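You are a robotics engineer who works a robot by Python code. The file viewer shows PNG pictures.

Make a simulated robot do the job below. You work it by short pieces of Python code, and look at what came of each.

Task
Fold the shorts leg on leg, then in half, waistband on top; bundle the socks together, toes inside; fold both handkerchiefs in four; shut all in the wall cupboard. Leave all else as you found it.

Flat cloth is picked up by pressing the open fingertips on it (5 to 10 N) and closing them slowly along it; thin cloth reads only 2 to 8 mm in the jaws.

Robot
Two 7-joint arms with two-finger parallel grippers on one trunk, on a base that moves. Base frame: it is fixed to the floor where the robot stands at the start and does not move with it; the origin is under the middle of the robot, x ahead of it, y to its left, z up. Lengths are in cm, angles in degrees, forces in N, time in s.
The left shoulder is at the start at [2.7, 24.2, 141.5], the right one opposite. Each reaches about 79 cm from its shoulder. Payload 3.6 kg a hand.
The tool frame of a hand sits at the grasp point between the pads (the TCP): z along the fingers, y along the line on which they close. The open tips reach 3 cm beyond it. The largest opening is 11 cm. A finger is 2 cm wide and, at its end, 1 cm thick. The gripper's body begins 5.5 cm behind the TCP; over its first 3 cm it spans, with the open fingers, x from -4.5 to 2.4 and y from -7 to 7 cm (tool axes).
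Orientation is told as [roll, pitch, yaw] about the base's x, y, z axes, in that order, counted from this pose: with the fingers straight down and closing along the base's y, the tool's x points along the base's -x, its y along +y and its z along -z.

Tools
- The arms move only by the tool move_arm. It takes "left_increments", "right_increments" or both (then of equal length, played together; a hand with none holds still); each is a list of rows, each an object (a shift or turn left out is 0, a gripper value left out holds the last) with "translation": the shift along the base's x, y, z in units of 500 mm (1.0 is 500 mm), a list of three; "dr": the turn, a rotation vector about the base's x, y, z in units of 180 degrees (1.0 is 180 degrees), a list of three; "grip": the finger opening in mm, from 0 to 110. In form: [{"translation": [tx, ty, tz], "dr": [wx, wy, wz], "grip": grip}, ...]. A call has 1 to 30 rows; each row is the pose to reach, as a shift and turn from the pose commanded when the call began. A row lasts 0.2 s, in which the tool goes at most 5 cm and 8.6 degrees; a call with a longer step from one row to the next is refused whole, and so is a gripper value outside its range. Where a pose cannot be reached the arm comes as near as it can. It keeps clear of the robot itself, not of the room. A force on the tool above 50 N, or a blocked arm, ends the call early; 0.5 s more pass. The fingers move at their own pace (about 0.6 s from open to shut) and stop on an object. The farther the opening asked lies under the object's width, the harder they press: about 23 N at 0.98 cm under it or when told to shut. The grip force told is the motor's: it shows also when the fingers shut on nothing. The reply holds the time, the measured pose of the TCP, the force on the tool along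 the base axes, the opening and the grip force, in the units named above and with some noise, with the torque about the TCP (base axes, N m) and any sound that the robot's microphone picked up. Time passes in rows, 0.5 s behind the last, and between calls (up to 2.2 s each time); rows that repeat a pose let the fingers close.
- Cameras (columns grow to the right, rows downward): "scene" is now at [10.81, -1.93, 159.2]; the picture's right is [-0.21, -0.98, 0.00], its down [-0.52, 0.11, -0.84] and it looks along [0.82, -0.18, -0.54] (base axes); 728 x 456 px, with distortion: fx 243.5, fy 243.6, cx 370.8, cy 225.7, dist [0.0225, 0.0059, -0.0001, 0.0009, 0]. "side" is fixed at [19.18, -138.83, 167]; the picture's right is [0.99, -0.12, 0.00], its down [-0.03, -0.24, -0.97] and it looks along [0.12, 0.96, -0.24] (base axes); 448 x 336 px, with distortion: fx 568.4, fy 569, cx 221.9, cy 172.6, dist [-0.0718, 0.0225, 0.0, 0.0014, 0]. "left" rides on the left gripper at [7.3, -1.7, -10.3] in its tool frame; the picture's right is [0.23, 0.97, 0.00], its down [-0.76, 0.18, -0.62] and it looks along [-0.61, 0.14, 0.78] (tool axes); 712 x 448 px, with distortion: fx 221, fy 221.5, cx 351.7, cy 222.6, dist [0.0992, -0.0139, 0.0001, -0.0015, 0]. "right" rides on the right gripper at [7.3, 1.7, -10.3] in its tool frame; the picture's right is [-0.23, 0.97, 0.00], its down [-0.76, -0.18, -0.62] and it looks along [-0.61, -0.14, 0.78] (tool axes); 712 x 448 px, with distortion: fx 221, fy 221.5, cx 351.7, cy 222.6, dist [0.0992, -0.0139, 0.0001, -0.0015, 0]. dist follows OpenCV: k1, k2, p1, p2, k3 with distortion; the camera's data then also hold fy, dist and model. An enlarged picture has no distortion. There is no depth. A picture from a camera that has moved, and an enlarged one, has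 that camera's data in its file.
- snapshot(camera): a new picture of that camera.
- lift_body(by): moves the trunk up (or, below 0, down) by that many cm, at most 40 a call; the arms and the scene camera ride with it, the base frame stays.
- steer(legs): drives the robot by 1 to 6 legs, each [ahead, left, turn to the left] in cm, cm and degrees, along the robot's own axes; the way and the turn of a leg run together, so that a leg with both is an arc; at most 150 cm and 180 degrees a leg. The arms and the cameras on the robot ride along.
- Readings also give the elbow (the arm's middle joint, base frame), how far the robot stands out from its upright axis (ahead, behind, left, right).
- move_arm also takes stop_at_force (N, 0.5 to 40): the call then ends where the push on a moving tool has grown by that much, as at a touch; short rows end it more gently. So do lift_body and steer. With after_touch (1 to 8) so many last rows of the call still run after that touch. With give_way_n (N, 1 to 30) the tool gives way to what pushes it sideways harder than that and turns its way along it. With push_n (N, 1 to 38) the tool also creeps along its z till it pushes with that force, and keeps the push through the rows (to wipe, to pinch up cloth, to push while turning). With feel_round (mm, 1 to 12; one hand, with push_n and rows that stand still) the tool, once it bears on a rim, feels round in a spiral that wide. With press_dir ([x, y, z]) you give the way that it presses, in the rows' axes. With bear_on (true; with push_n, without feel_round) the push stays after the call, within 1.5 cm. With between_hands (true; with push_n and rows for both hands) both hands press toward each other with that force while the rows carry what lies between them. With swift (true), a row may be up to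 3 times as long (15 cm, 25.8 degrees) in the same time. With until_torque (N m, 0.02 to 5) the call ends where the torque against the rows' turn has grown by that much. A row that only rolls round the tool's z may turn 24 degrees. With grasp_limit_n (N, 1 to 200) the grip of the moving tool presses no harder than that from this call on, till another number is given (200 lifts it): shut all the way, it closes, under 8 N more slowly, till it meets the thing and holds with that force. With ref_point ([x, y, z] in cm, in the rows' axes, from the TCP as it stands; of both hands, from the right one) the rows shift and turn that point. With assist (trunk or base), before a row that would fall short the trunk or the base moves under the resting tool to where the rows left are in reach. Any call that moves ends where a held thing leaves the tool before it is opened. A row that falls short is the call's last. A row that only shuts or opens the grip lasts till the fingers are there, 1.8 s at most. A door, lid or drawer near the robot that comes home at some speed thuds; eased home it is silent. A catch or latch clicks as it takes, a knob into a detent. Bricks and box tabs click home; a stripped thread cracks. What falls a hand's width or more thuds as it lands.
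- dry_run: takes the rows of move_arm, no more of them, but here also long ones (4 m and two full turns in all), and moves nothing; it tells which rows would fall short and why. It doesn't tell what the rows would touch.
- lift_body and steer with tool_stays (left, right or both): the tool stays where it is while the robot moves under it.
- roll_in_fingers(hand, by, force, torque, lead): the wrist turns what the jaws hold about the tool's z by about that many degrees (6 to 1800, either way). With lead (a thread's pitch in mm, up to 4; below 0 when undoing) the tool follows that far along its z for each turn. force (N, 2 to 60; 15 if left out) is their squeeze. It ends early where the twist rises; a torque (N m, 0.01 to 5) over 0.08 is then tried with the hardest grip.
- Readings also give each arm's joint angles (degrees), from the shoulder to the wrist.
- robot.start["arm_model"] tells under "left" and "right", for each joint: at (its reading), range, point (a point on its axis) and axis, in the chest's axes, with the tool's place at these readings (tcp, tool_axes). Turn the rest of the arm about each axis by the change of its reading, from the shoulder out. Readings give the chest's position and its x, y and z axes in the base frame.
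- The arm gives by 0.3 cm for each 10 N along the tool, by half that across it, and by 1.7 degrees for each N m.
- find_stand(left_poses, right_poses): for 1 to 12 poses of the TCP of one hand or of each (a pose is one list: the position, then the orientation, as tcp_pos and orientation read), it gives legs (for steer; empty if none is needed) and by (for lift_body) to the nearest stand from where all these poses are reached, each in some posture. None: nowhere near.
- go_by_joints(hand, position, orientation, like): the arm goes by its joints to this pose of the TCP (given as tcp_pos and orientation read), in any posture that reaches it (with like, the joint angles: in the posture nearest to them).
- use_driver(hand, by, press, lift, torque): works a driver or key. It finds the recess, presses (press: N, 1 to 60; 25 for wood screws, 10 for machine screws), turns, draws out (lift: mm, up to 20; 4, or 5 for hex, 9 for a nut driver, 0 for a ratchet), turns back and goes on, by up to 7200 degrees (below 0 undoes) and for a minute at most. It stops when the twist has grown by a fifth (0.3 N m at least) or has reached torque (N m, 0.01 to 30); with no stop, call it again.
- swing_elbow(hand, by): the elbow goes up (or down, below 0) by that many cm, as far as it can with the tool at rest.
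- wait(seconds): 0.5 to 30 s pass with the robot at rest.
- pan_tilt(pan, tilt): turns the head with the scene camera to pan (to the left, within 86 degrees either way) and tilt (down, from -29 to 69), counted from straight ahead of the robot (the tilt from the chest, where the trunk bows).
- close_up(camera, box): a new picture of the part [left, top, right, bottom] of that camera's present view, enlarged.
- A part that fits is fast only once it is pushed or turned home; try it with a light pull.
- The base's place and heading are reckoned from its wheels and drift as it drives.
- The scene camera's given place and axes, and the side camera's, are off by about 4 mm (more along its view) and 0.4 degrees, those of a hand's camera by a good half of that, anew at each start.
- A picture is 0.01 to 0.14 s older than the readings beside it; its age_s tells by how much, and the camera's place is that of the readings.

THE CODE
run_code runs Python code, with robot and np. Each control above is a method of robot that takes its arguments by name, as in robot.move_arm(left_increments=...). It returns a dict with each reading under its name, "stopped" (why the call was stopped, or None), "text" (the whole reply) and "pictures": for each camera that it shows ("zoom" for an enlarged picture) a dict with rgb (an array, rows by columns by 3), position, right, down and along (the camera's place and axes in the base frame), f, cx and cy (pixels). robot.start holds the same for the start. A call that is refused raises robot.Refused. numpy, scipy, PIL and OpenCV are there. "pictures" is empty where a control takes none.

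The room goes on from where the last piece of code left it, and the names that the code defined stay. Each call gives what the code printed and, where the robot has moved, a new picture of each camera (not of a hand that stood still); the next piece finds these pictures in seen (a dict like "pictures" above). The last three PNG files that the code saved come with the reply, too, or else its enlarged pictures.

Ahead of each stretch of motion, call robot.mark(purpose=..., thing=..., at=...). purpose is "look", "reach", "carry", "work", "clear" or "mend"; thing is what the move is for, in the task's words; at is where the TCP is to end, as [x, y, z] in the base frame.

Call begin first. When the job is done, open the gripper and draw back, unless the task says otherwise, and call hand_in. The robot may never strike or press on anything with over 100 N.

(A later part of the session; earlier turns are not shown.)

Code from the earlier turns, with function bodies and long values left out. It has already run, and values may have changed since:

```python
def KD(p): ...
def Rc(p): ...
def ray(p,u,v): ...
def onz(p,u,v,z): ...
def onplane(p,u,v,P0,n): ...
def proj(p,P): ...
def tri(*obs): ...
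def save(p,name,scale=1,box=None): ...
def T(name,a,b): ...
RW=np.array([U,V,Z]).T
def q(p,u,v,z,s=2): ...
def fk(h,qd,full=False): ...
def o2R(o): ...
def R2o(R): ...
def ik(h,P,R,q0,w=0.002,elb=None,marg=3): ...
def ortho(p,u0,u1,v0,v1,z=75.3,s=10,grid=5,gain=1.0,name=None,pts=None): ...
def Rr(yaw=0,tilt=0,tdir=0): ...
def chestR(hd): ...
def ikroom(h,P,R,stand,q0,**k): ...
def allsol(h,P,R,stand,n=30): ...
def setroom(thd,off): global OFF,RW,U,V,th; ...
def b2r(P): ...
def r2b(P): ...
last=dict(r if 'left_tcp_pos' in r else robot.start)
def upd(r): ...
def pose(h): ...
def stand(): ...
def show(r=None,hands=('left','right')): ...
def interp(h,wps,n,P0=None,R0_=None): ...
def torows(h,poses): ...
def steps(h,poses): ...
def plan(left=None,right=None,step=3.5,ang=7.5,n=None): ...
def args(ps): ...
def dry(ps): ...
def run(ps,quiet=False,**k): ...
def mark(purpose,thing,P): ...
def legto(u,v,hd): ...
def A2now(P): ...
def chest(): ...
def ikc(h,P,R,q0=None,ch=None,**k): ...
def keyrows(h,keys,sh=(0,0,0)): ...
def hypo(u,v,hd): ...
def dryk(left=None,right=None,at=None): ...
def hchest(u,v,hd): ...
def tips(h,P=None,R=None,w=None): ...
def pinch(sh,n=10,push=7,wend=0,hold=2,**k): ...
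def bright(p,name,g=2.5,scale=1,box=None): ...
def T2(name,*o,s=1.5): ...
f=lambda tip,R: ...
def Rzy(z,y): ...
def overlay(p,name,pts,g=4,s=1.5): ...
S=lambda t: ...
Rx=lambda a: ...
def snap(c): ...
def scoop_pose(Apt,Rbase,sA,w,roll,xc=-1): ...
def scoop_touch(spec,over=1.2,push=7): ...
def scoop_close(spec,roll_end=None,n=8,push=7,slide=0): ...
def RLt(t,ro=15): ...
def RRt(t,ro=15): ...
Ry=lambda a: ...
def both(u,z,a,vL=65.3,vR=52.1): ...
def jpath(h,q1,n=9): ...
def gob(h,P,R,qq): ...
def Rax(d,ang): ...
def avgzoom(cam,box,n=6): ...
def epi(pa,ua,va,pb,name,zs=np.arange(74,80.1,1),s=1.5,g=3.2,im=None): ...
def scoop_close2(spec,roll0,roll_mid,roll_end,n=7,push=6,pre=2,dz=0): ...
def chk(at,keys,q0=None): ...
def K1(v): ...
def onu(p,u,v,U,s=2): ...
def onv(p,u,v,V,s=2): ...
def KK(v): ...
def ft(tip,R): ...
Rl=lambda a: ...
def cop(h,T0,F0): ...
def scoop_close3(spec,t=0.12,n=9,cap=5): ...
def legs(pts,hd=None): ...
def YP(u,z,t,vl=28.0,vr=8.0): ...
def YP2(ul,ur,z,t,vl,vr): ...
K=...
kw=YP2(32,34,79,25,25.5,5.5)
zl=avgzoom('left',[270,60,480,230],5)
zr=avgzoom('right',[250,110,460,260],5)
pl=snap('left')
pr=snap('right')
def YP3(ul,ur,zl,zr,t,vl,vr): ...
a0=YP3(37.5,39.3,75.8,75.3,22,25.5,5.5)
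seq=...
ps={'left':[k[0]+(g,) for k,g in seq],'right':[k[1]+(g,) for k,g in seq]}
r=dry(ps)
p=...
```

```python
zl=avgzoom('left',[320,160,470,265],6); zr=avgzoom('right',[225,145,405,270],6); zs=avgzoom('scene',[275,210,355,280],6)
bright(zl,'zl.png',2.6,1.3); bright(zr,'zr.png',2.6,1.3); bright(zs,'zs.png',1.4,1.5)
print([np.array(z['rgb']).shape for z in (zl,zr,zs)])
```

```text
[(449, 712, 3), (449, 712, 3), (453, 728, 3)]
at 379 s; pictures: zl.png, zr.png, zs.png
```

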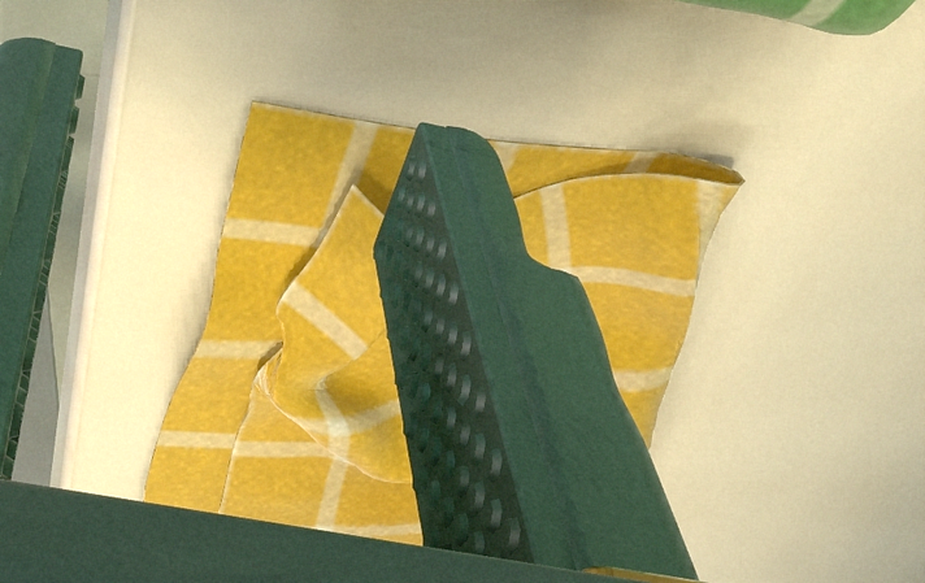

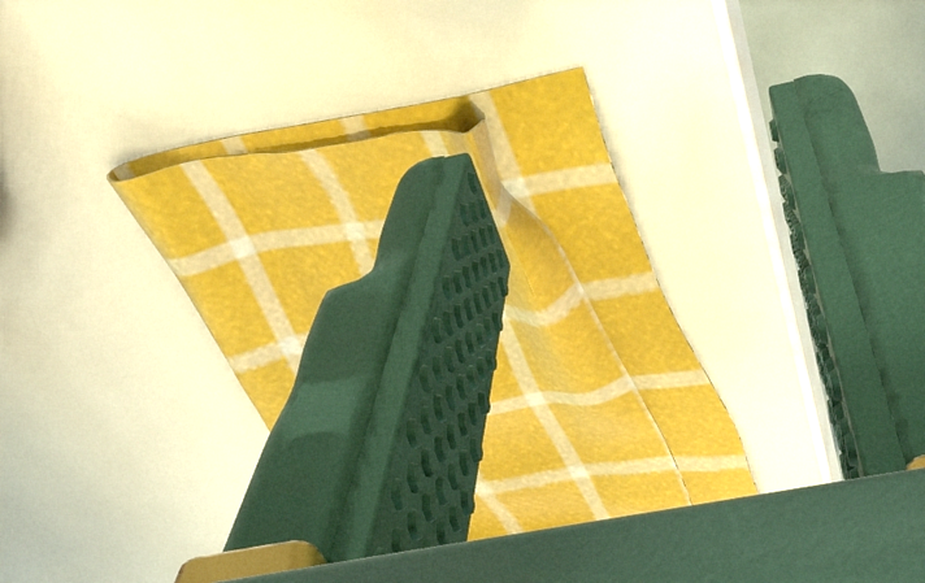

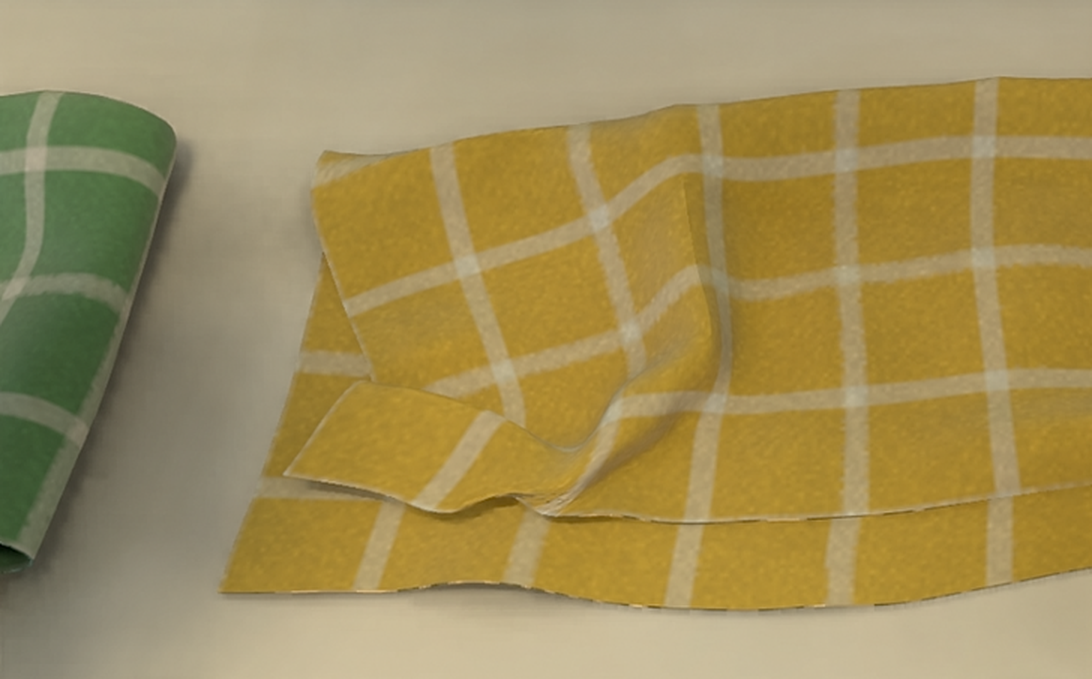

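```python
def T3(name,*o):
    X,e=tri(*[(p,(x+.5)/s-.5,(y+.5)/s-.5) for p,x,y,s in o]); print(name,b2r(X),e); return b2r(X)
T3('lower corner',(zl,252,101,1.3),(zs,221,591,1.5))
T3('top corner',(zl,353,185,1.3),(zs,287,472,1.5))
T3('hem stripe1',(zl,285,293,1.3),(zs,422,505,1.5))
T3('hem stripe2',(zl,258,375,1.3),(zs,555,508,1.5))
T3('flap back stripe1',(zl,360,350,1.3),(zs,493,415,1.5))
T3('crease end',(zl,743,180,1.3),(zs,325,152,1.5))
T3('x 5/1',(zl,563,272,1.3),(zs,467,265,1.5))
T3('x 7/3',(zl,335,458,1.3),(zs,716,403,1.5))
T3('lower edge stripe2',(zl,192,350,1.3),(zs,520,583,1.5))
print('flap back corner',q(zs,358,382,75.8,1.5))
```

```text
lower corner [34.4  30.26 73.3 ] [0.22, 0.22]
top corner [36.8  29.1  74.43] [0.23, 0.23]
hem stripe1 [36.06 25.93 74.37] [0.23, 0.23]
hem stripe2 [36.19 23.06 74.07] [0.2, 0.2]
flap back stripe1 [38.22 24.69 74.77] [0.25, 0.25]
crease end [46.09 30.4  74.56] [0.3, 0.3]
x 5/1 [43.5  26.58 73.41] [0.28, 0.28]
x 7/3 [39.28 19.91 73.74] [0.19, 0.19]
lower edge stripe2 [34.41 23.56 73.85] [0.19, 0.19]
flap back corner [38.05 27.51 75.8 ]
at 379 s; pictures: none, as the robot has not moved
```

```python
Afar=np.array([44.2,24.0,74.45]); 
def smooth_pose(s,A=Afar):
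    near=np.array([37.7,26.2])*(1-s)+np.array([35.5,27.4])*s
    d=Afar[:2]-near; w=np.linalg.norm(d); yaw=270+np.degrees(np.arctan2(d[1],d[0]))
    ro=-np.degrees(np.arcsin((.12*(1-s)+.02*s)/(w+.5)))
    P,R=scoop_pose(A,Rr(yaw),1,w,ro,0); return P,R,w*10
P0,R0s,g0=smooth_pose(0); print(P0,g0,smooth_pose(1))
Ppark,Rpark=ft([38,-17,86],Rr(180,35,0))
Pm,Rm=ft([34,-9,86],Rr(135,20,0))
ps=plan(left=[(.6,P0+[-2,2,6],R0s,g0),(1,P0+[0,0,2.0],R0s,g0)],right=[(.5,Pm,Rm,40),(1,Ppark,Rpark,40)],step=3,ang=8)
r=dry(ps)
```

```text
[41.   25.08 77.51] 68.62215385719105 (array([39.86, 25.7 , 77.46]), array([[ 0.36,  0.93, -0.  ],
       [ 0.93, -0.36,  0.  ],
       [-0.  , -0.  , -1.  ]]), np.float64(93.40770846134704))
DRY 14 every row is in reach
at 379 s; pictures: scene, side
```

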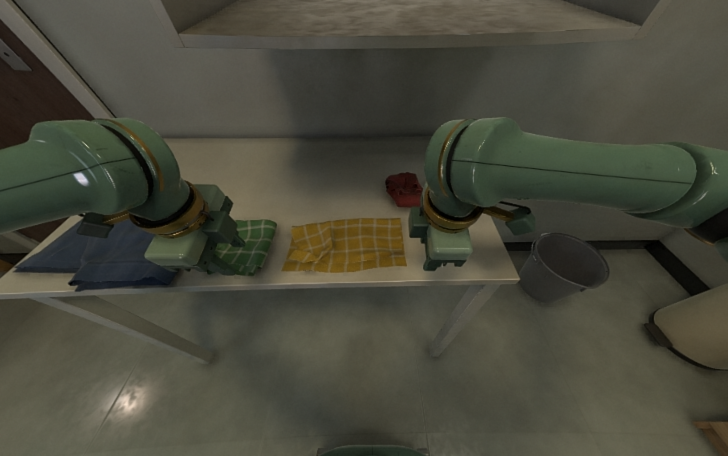

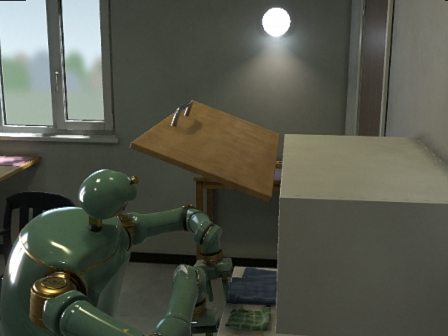

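```python
mark('mend','yellow handkerchief',P0)
run(ps)
T0=np.array(last['left_torque'])@RW; F0=np.array(last['left_ft_force'])@RW
zl=avgzoom('left',[250,90,470,260],4)
overlay(zl,'zl.png',[[44.2,24,74.6],[37.7,26.2,75.3],[35.5,27.4,74.5],[34.4,30.3,74.2]],g=2.3,s=1.4)
```

```text
> left joints allow a turn about the tool's z of: [180.0, -190.0]
  > right joints allow a turn about the tool's z of: [250.0, -90.0]
left P [41.01 24.95 79.5 ] z [-0.02  0.01 -1.  ] y [ 0.95 -0.32 -0.02] w 6.86 gf 0.1 F [-0.24  0.56 -0.5 ] 
   q [88.3, 30.1, -74.9, 95.1, 116.1, -120.7, -6.5] elb [24.81 48.4  96.11]
right P [ 36.27 -17.06  88.52] z [ 0.58 -0.   -0.82] y [ 0. -1.  0.] w 4.03 gf 0.1 F [-0.09  0.39 -0.1 ] 
   q [59.3, 64.2, -36.9, 139.3, 89.1, -113.8, -83.0] elb [ 11.62 -40.8   94.8 ]
stand [-14.05  10.65   1.2  105.05] t 382.1
at 382 s; pictures: scene, right, left, side, zl.png
```

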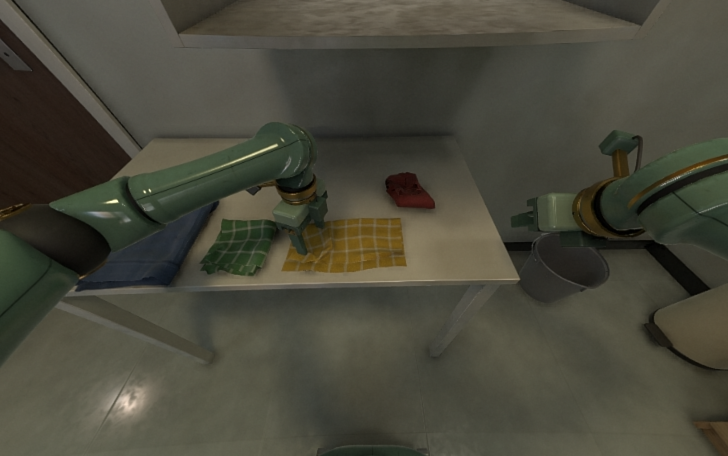

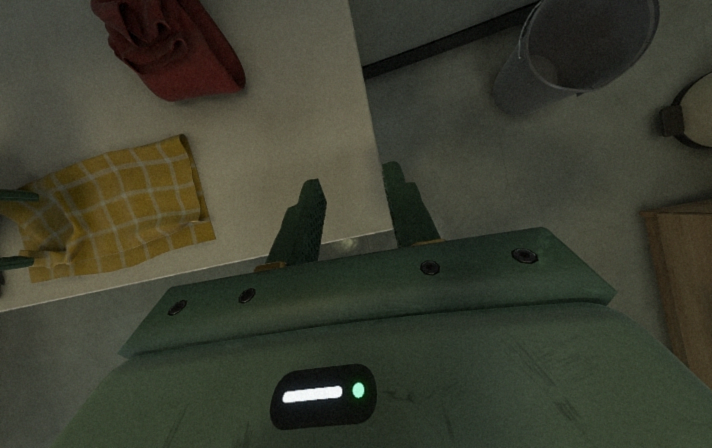

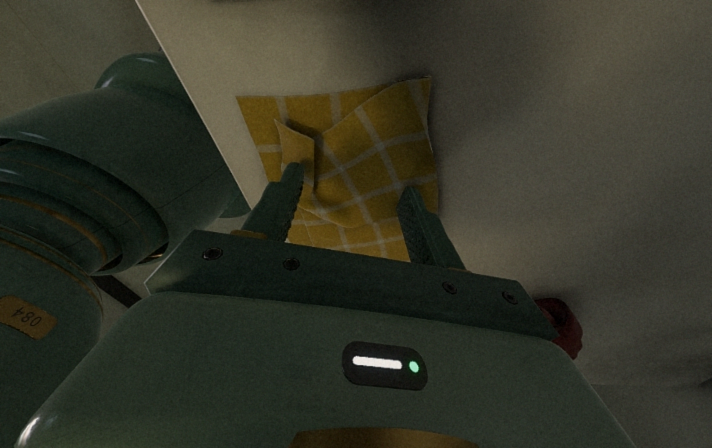

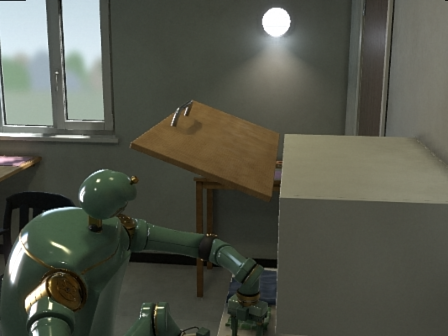

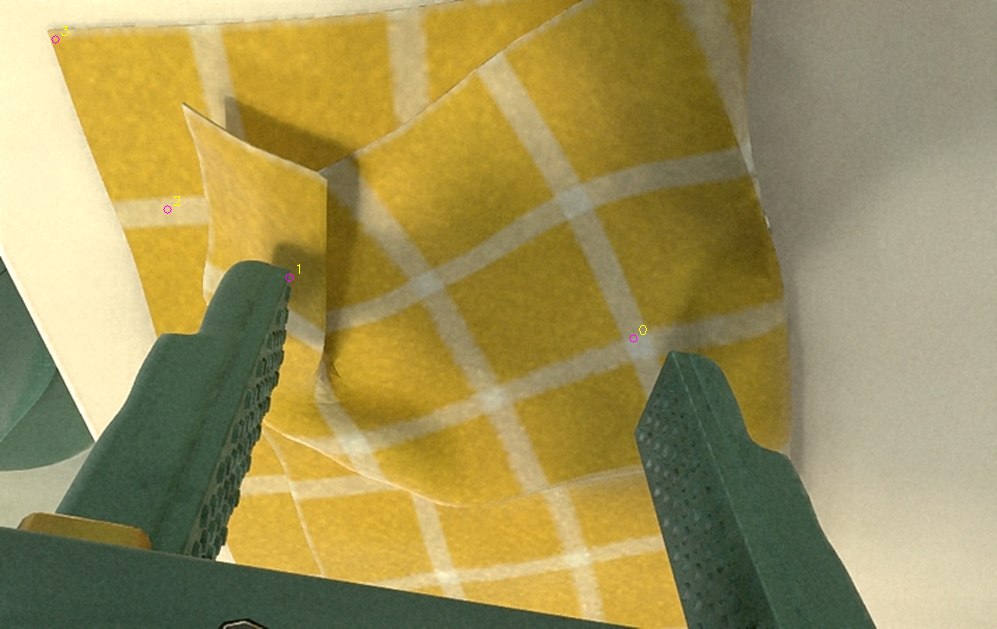

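```python
def smooth_pose(s,A=Afar):
    near=np.array([37.45,26.4])*(1-s)+np.array([34.9,27.8])*s
    d=Afar[:2]-near; w=np.linalg.norm(d); yaw=270+np.degrees(np.arctan2(d[1],d[0]))
    ro=-np.degrees(np.arcsin((.14*(1-s)+.02*s)/(w+.5)))
    P,R=scoop_pose(A,Rr(yaw),1,w,ro,0); return P,R,w*10
P0,R0s,g0=smooth_pose(0)
r=upd(robot.move_arm(**args(plan(left=[(.3,P0+[0,0,1.2],R0s,g0),(1,P0+[0,0,-.35],R0s,g0)],n=4)),stop_at_force=2)); show(r,('left',))
r=upd(robot.move_arm(left_increments=[{}]*3,push_n=4,press_dir=[0,0,-1])); show(r,('left',))
cop('left',T0,F0)
bright(avgzoom('left',[230,70,470,260],3),'zl.png',2.3,1.3)
```

```text
STOPPED: stopped in row 4 (left hand): the force on the tool changed by as much as was asked; the commanded pose now lies on the row's line, as far along as the tool got
  > left joints allow a turn about the tool's z of: [180.0, -190.0]
  > stopped in row 4 (left hand): the force on the tool changed by as much as was asked; the commanded pose now lies on the row's line, as far along as the tool got
left P [40.86 25.19 77.46] z [-0.02  0.   -1.  ] y [ 0.94 -0.33 -0.02] w 7.14 gf 0.0 F [-0.41  0.83 -0.2 ] 
   q [85.2, 30.4, -74.3, 94.9, 112.5, -118.6, -9.5] elb [24.27 48.57 94.7 ]
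stand [-14.05  10.65   1.2  105.05] t 383.8
  > left joints allow a turn about the tool's z of: [180.0, -190.0]
left P [40.89 25.16 77.4 ] z [-0.01  0.   -1.  ] y [ 0.94 -0.33 -0.01] w 7.14 gf 0.1 F [-0.43  1.34  5.  ] 
   q [85.1, 30.4, -74.2, 94.9, 112.0, -118.4, -9.6] elb [24.27 48.57 94.57]
stand [-14.05  10.65   1.2  105.06] t 384.6
F [-0.19  0.78  5.5 ] T [ 0.03 -0.11  0.01] cop u,v 2.05 0.05
at 385 s; pictures: scene, left, side, zl.png
```

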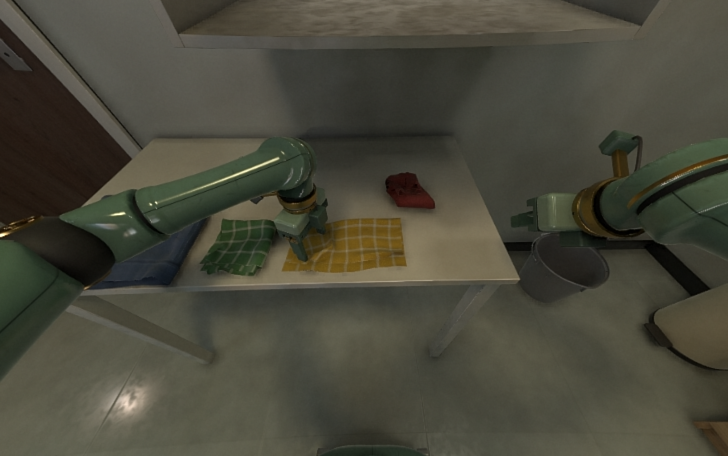

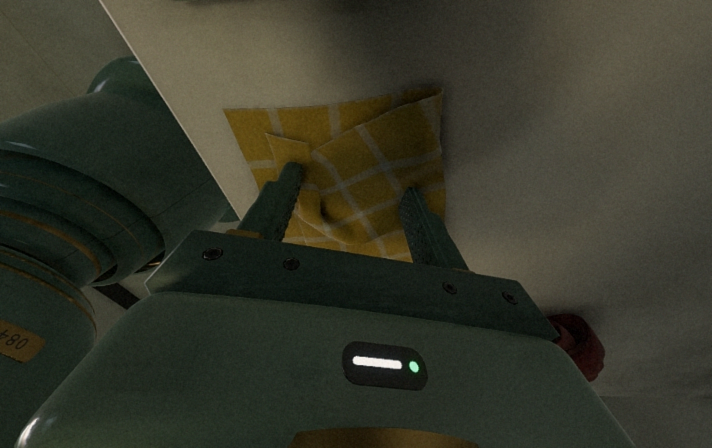

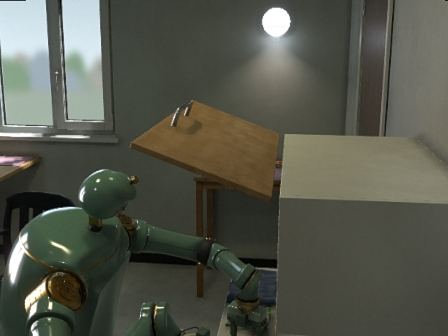

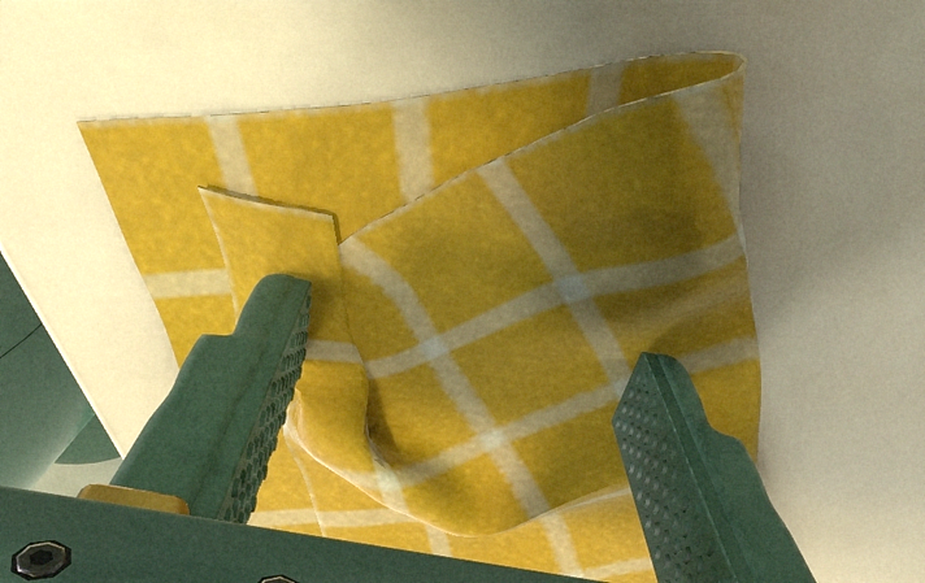

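```python
Pn,Rn=pose('left'); A1=Pn+Rn@np.array([0,last['left_width']/2,3.]); print(A1)
ps={'left':[smooth_pose(min(i/8,1),A1) for i in range(1,10)]}
run(ps,push_n=4,press_dir=[0,0,-1])
cop('left',T0,F0)
bright(avgzoom('left',[230,70,470,260],3),'zl.png',2.3,1.3)
bright(avgzoom('scene',[265,190,435,295],3),'z.png',1.3,1.3)
```

```text
[44.22 23.98 74.35]
  > left joints allow a turn about the tool's z of: [180.0, -190.0]
left P [39.63 25.87 77.36] z [-0.  0. -1.] y [ 0.92 -0.38 -0.  ] w 10.04 gf 0.0 F [1.02 0.45 3.5 ] 
   q [84.2, 32.9, -74.1, 99.5, 111.3, -118.2, -10.9] elb [23.45 49.8  94.42]
stand [-14.05  10.65   1.2  105.05] t 386.6
F [ 1.26 -0.11  4.  ] T [-0.02  0.01  0.  ] cop u,v -1.07 -0.46
at 387 s; pictures: scene, left, side, zl.png, z.png
```

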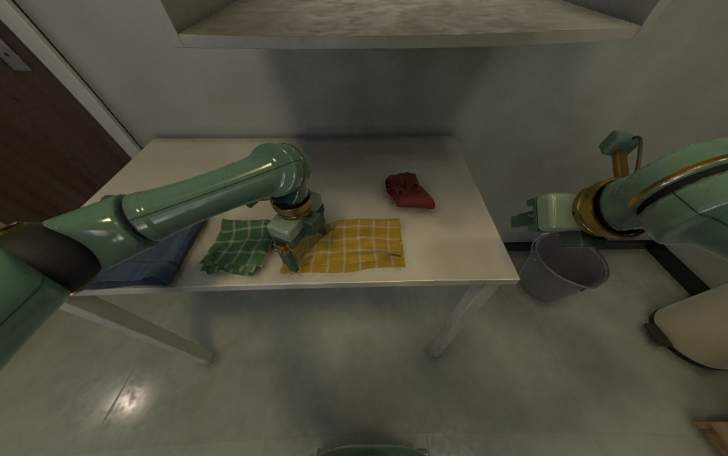

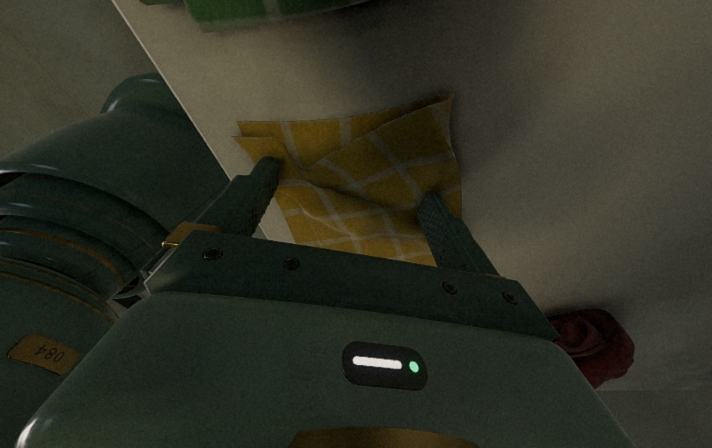

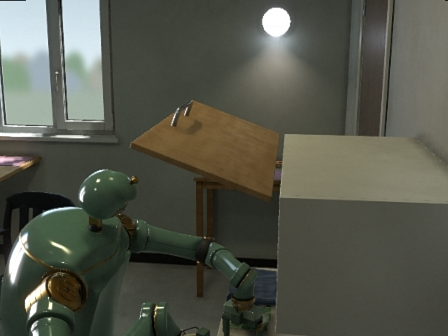

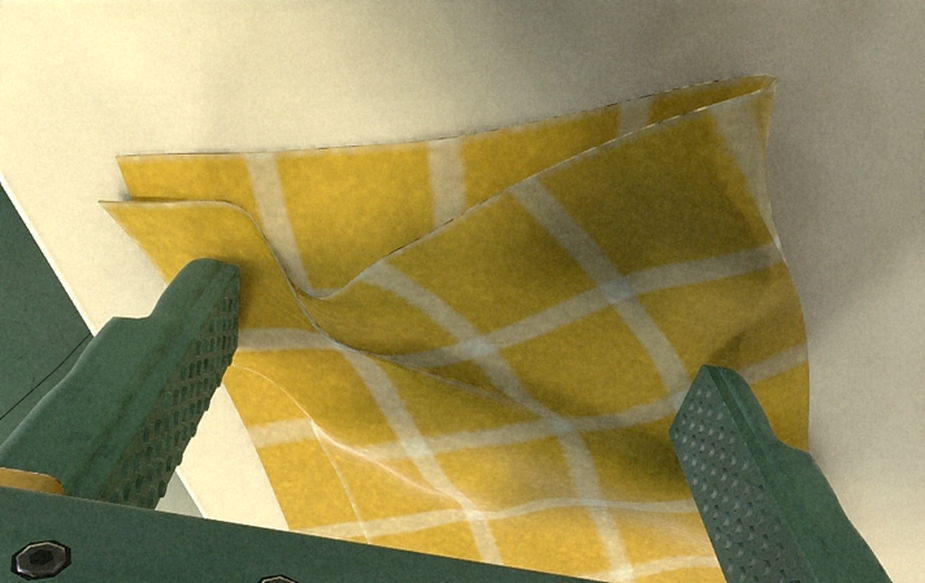

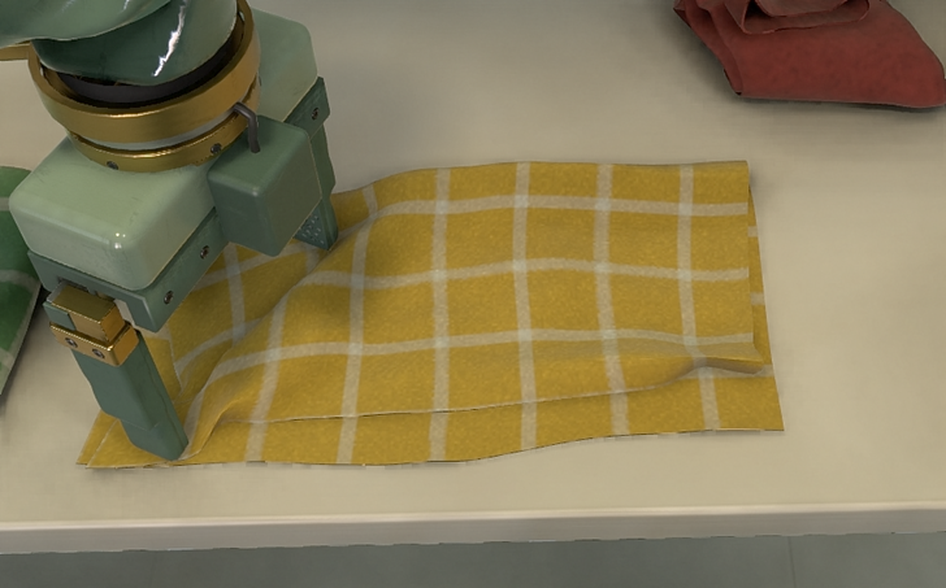

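```python
Pn,Rn=pose('left')
spec={'left':(np.array([43.8,6.8,74.4]),Rr(180+0),-1,4.2,1.5,0)}
Pg,Rg=scoop_pose(*spec['left']); print(Pg,Rg[:,1],Rg[:,2])
ps=plan(left=[(.12,Pn+[0,0,2.5],Rn,100),(.4,np.array([41,21,83.]),Rr(228),80),(.8,Pg+[-.5,2.5,5.5],Rr(187),50),(1,Pg+[0,0,3.5],Rg,42)],step=3.2,ang=8)
r=dry(ps)
```

```text
[43.8   4.62 77.34] [-0.   -1.   -0.03] [ 0.    0.03 -1.  ]
DRY 16 every row is in reach
at 387 s; pictures: scene, side
```

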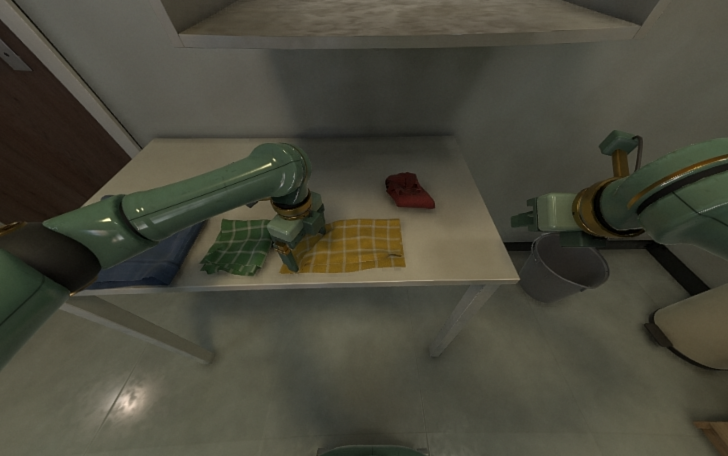

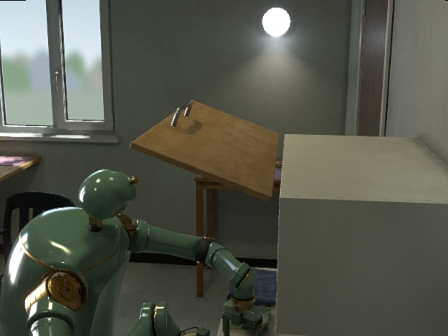

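```python
mark('reach','yellow handkerchief',Pg)
run(ps)
T0=np.array(last['left_torque'])@RW; F0=np.array(last['left_ft_force'])@RW
p=snap('scene'); ortho(p,25,60,-5,40,z=74.3,s=18,name='o.png')
pl=snap('left'); ortho(pl,25,60,-5,40,z=74.3,s=18,gain=2.2,name='ol.png')
bright(avgzoom('scene',[265,190,435,295],3),'z.png',1.3,1.3)
```

```text
> left joints allow a turn about the tool's z of: [100.0, -280.0]
left P [43.69  4.61 80.63] z [-0.    0.03 -1.  ] y [ 0.   -1.   -0.03] w 4.38 gf 0.0 F [-0.34  0.54 -0.4 ] 
   q [88.1, -9.5, -67.2, 58.5, 104.9, -128.3, -74.3] elb [27.19 27.48 95.69]
stand [-14.05  10.65   1.2  105.14] t 390.3
at 390 s; pictures: scene, left, side, o.png, ol.png, z.png
```

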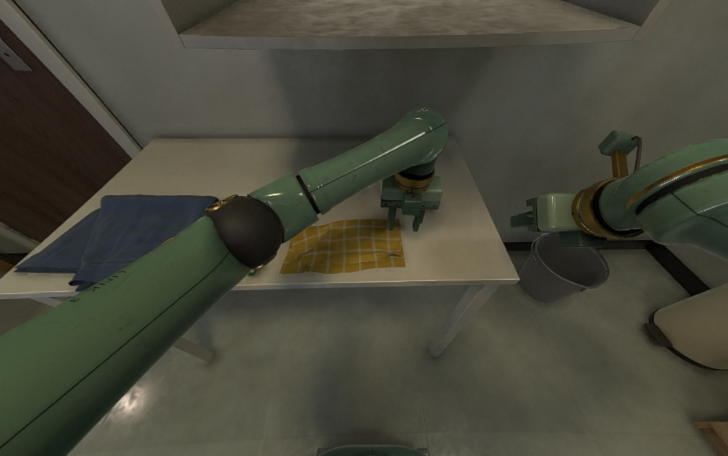

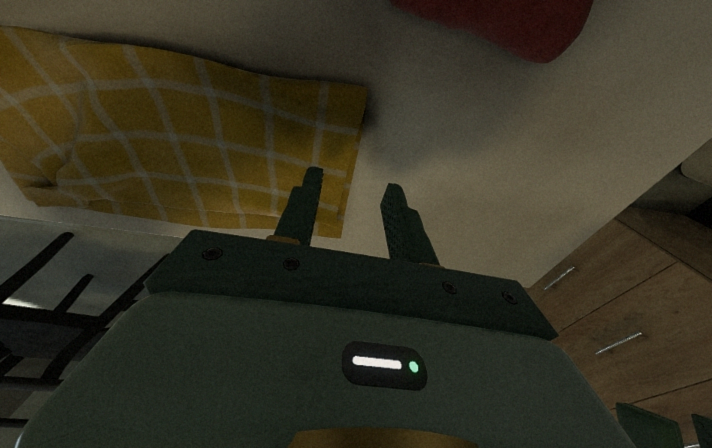

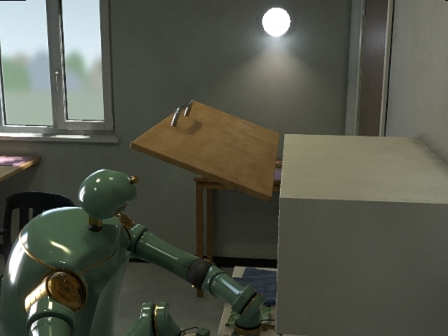

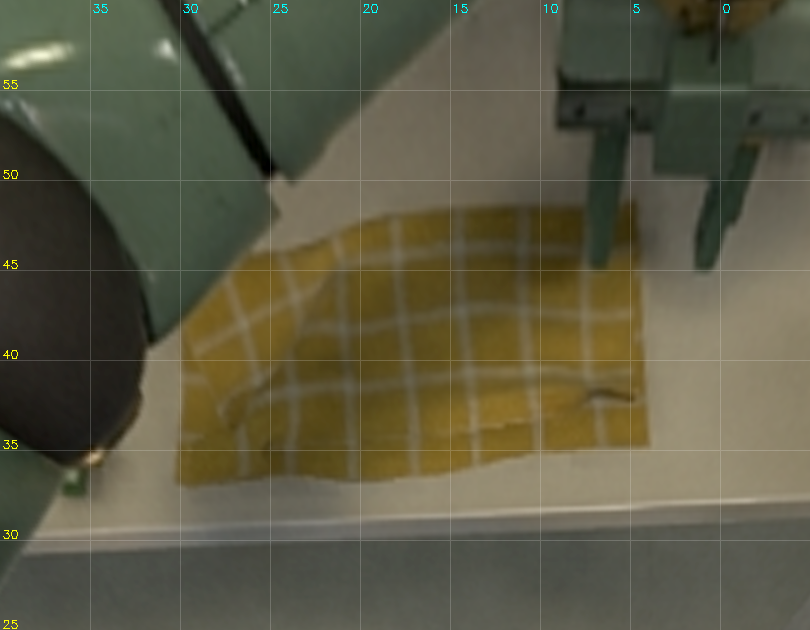

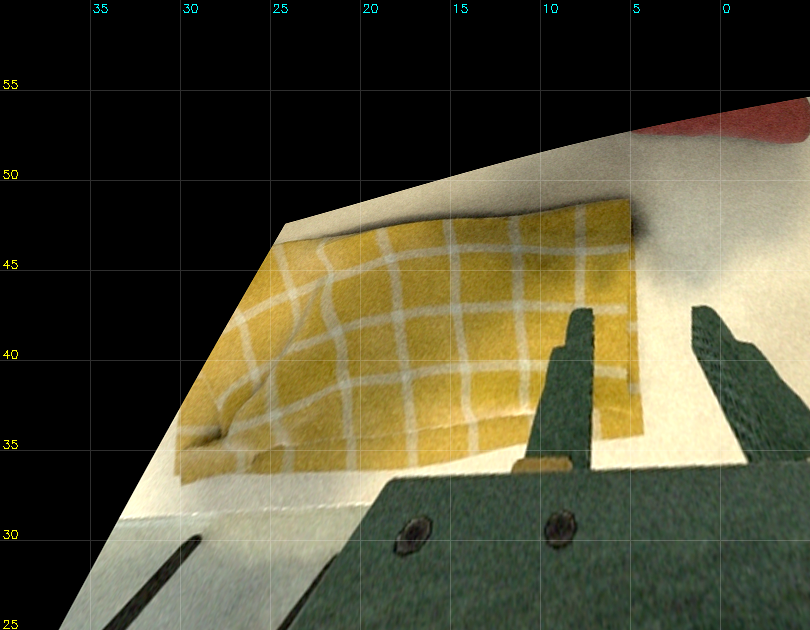

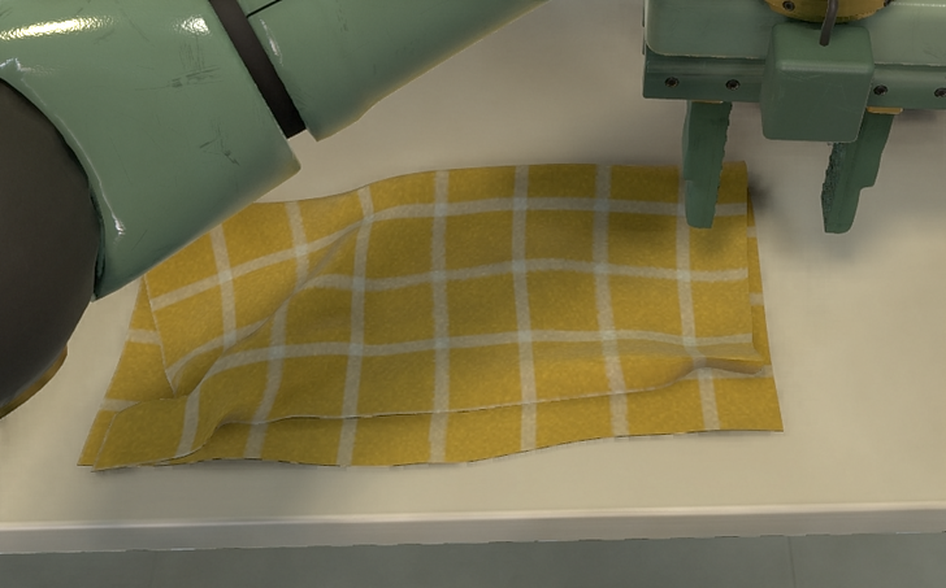

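```python
spec={'left':(np.array([43.8,7.35,74.4]),Rr(181),-1,4.2,1.5,0)}
FK=[(.14,[43.7,8.3,77.5],-3),(.3,[43.3,11,80.8],-12),(.5,[42.6,16,83],-26),(.7,[41.9,21.5,82.2],-38),(.86,[41.5,25,79.6],-44),(1,[41.2,27.2,77.0],-46)]
keys=[ft(t_,Rx(a)@Rr(181)) for _,t_,a in FK]
dryk([scoop_pose(*spec['left'])]+keys)
scoop_touch(spec,over=1.6,push=7)
cop('left',T0,F0)
bright(avgzoom('left',[240,80,460,250],3),'zl.png',2.6,1.3)
```

```text
None every row is in reach
  > left joints allow a turn about the tool's z of: [90.0, -280.0]
left P [43.84  5.19 77.19] z [ 0.    0.03 -1.  ] y [ 0.02 -1.   -0.03] w 4.13 gf 0.9 F [-0.98  1.92  8.3 ] 
   q [84.4, -8.9, -67.6, 57.3, 98.8, -123.4, -78.2] elb [26.52 27.72 93.89]
stand [-14.05  10.65   1.2  105.15] t 393.4
F [-0.64  1.39  8.7 ] T [0.15 0.05 0.01] cop u,v -0.32 1.28
at 393 s; pictures: scene, left, side, zl.png
```

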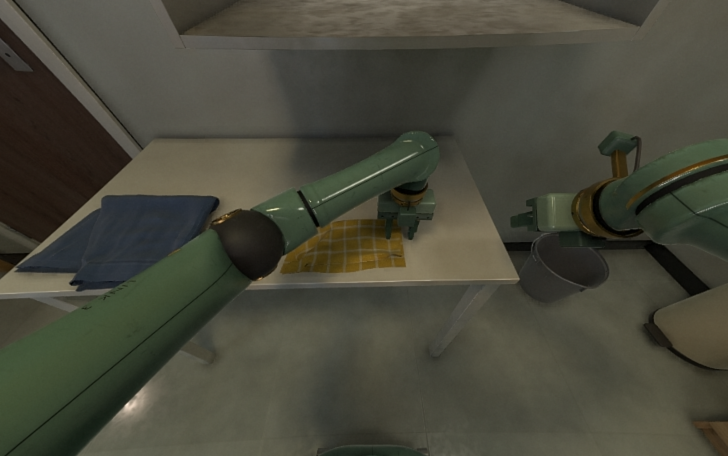

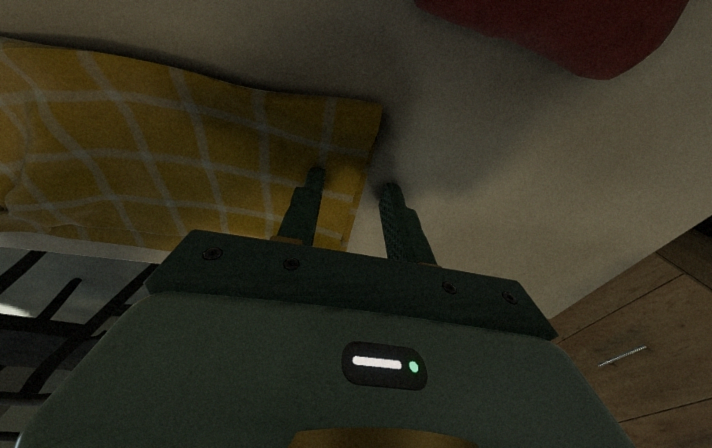

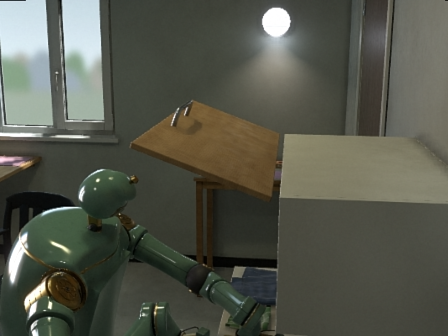

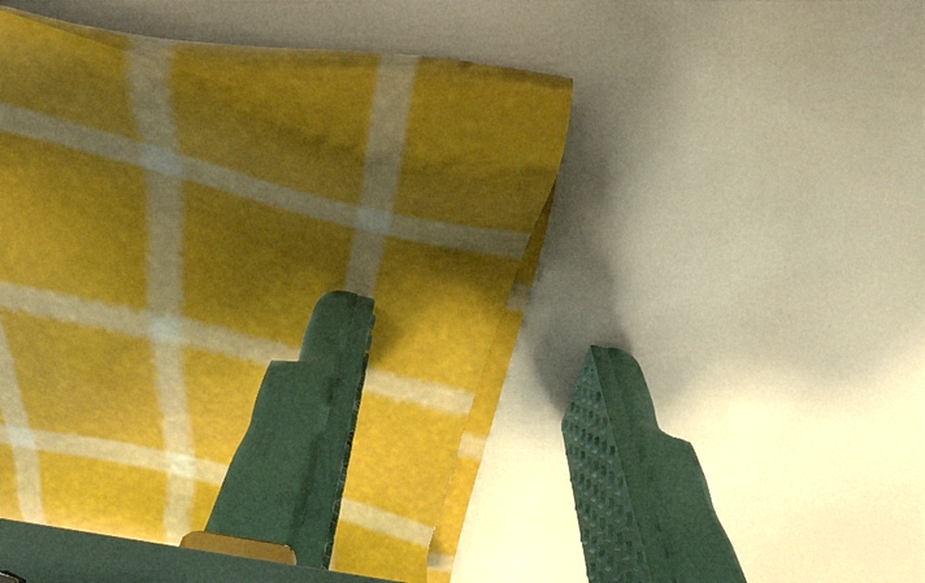

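```python
spec={'left':(spec['left'][0],Rr(181),-1,4.13,1.5,0)}
mark('work','yellow handkerchief',keys[-1][0])
ps=scoop_close3(spec,t=0.12,n=9,cap=5)
run(ps,push_n=8,press_dir=[0,0,-1])
bright(avgzoom('left',[240,80,460,250],3),'zl.png',2.6,1.3)
bright(avgzoom('scene',[340,195,440,285],3),'z.png',1.4,1.3)
```

```text
> left joints allow a turn about the tool's z of: [90.0, -280.0]
left P [43.8   6.83 77.25] z [ 0.    0.08 -1.  ] y [ 0.02 -1.   -0.08] w 0.59 gf 4.4 F [-1.38 -0.23  7.3 ] 
   q [84.7, -7.0, -68.9, 59.7, 101.0, -126.8, -75.5] elb [26.8  28.72 93.91]
stand [-14.04  10.64   1.2  105.14] t 395.8
at 396 s; pictures: scene, left, side, zl.png, z.png
```

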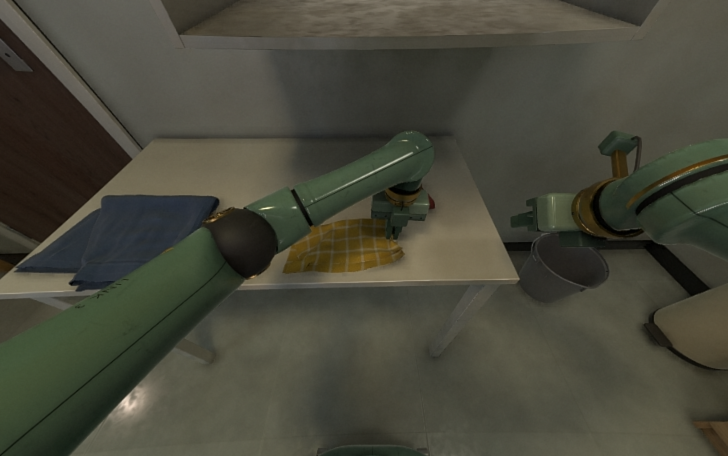

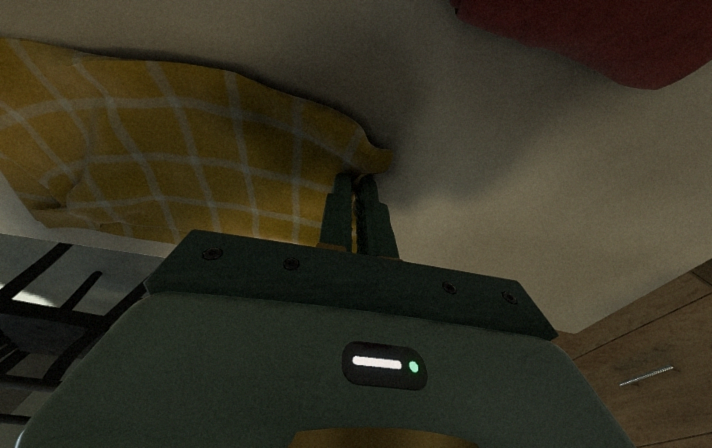

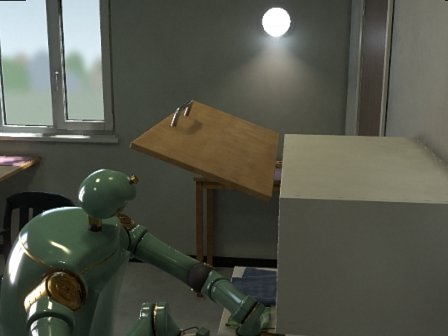

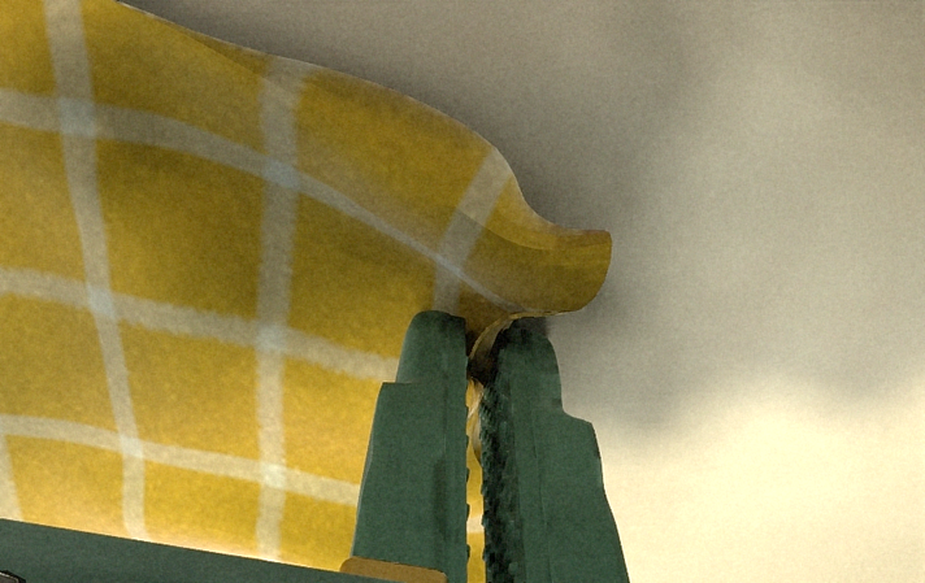

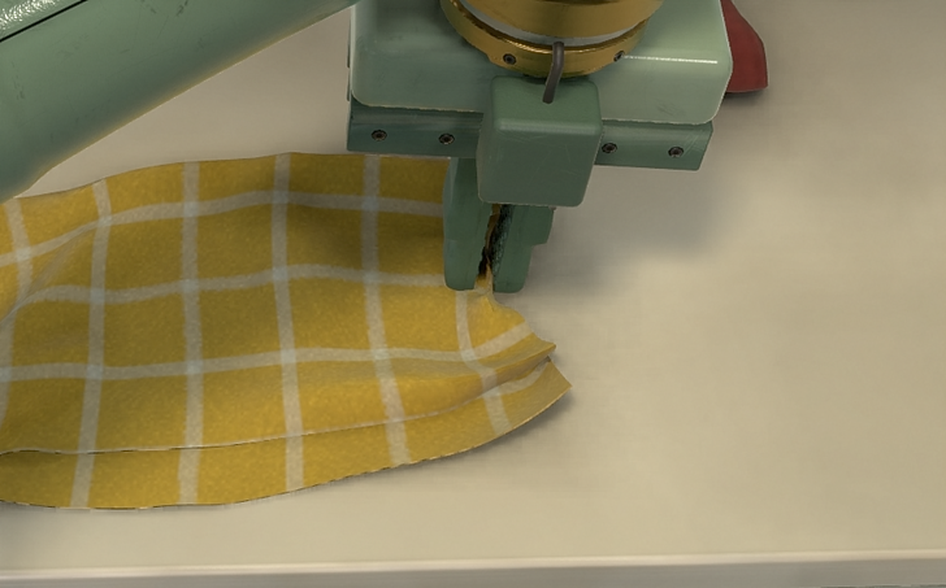

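```python
Pn,Rn=pose('left')
ps=plan(left=[(.14,Pn,Rn,0),(.45,)+keys[0]+(0,),(.72,)+keys[1]+(0,),(1,)+keys[2]+(0,)],n=9)
print(steps('left',ps['left']))
run(ps)
p=snap('scene'); ortho(p,25,60,-5,40,z=74.3,s=18,name='o.png')
pr=avgzoom('right',[0,90,260,310],4); bright(pr,'zr.png',2.4,1.3)
bright(avgzoom('left',[150,60,520,270],3),'zl.png',2.6,1.3)
```

```text
(np.float64(2.2985858461656608), np.float64(5.482853223593959))
  > left joints allow a turn about the tool's z of: [110.0, -310.0]
left P [42.57 17.48 85.39] z [-0.01 -0.44 -0.9 ] y [ 0.02 -0.9   0.44] w 0.21 gf 23.3 F [ 0.32  0.39 -0.2 ] 
   q [76.1, 22.0, -48.4, 92.9, 115.3, -118.1, -83.0] elb [24.23 44.87 90.9 ]
stand [-14.04  10.64   1.2  105.13] t 398.1
at 399 s; pictures: scene, left, side, o.png, zr.png, zl.png
```

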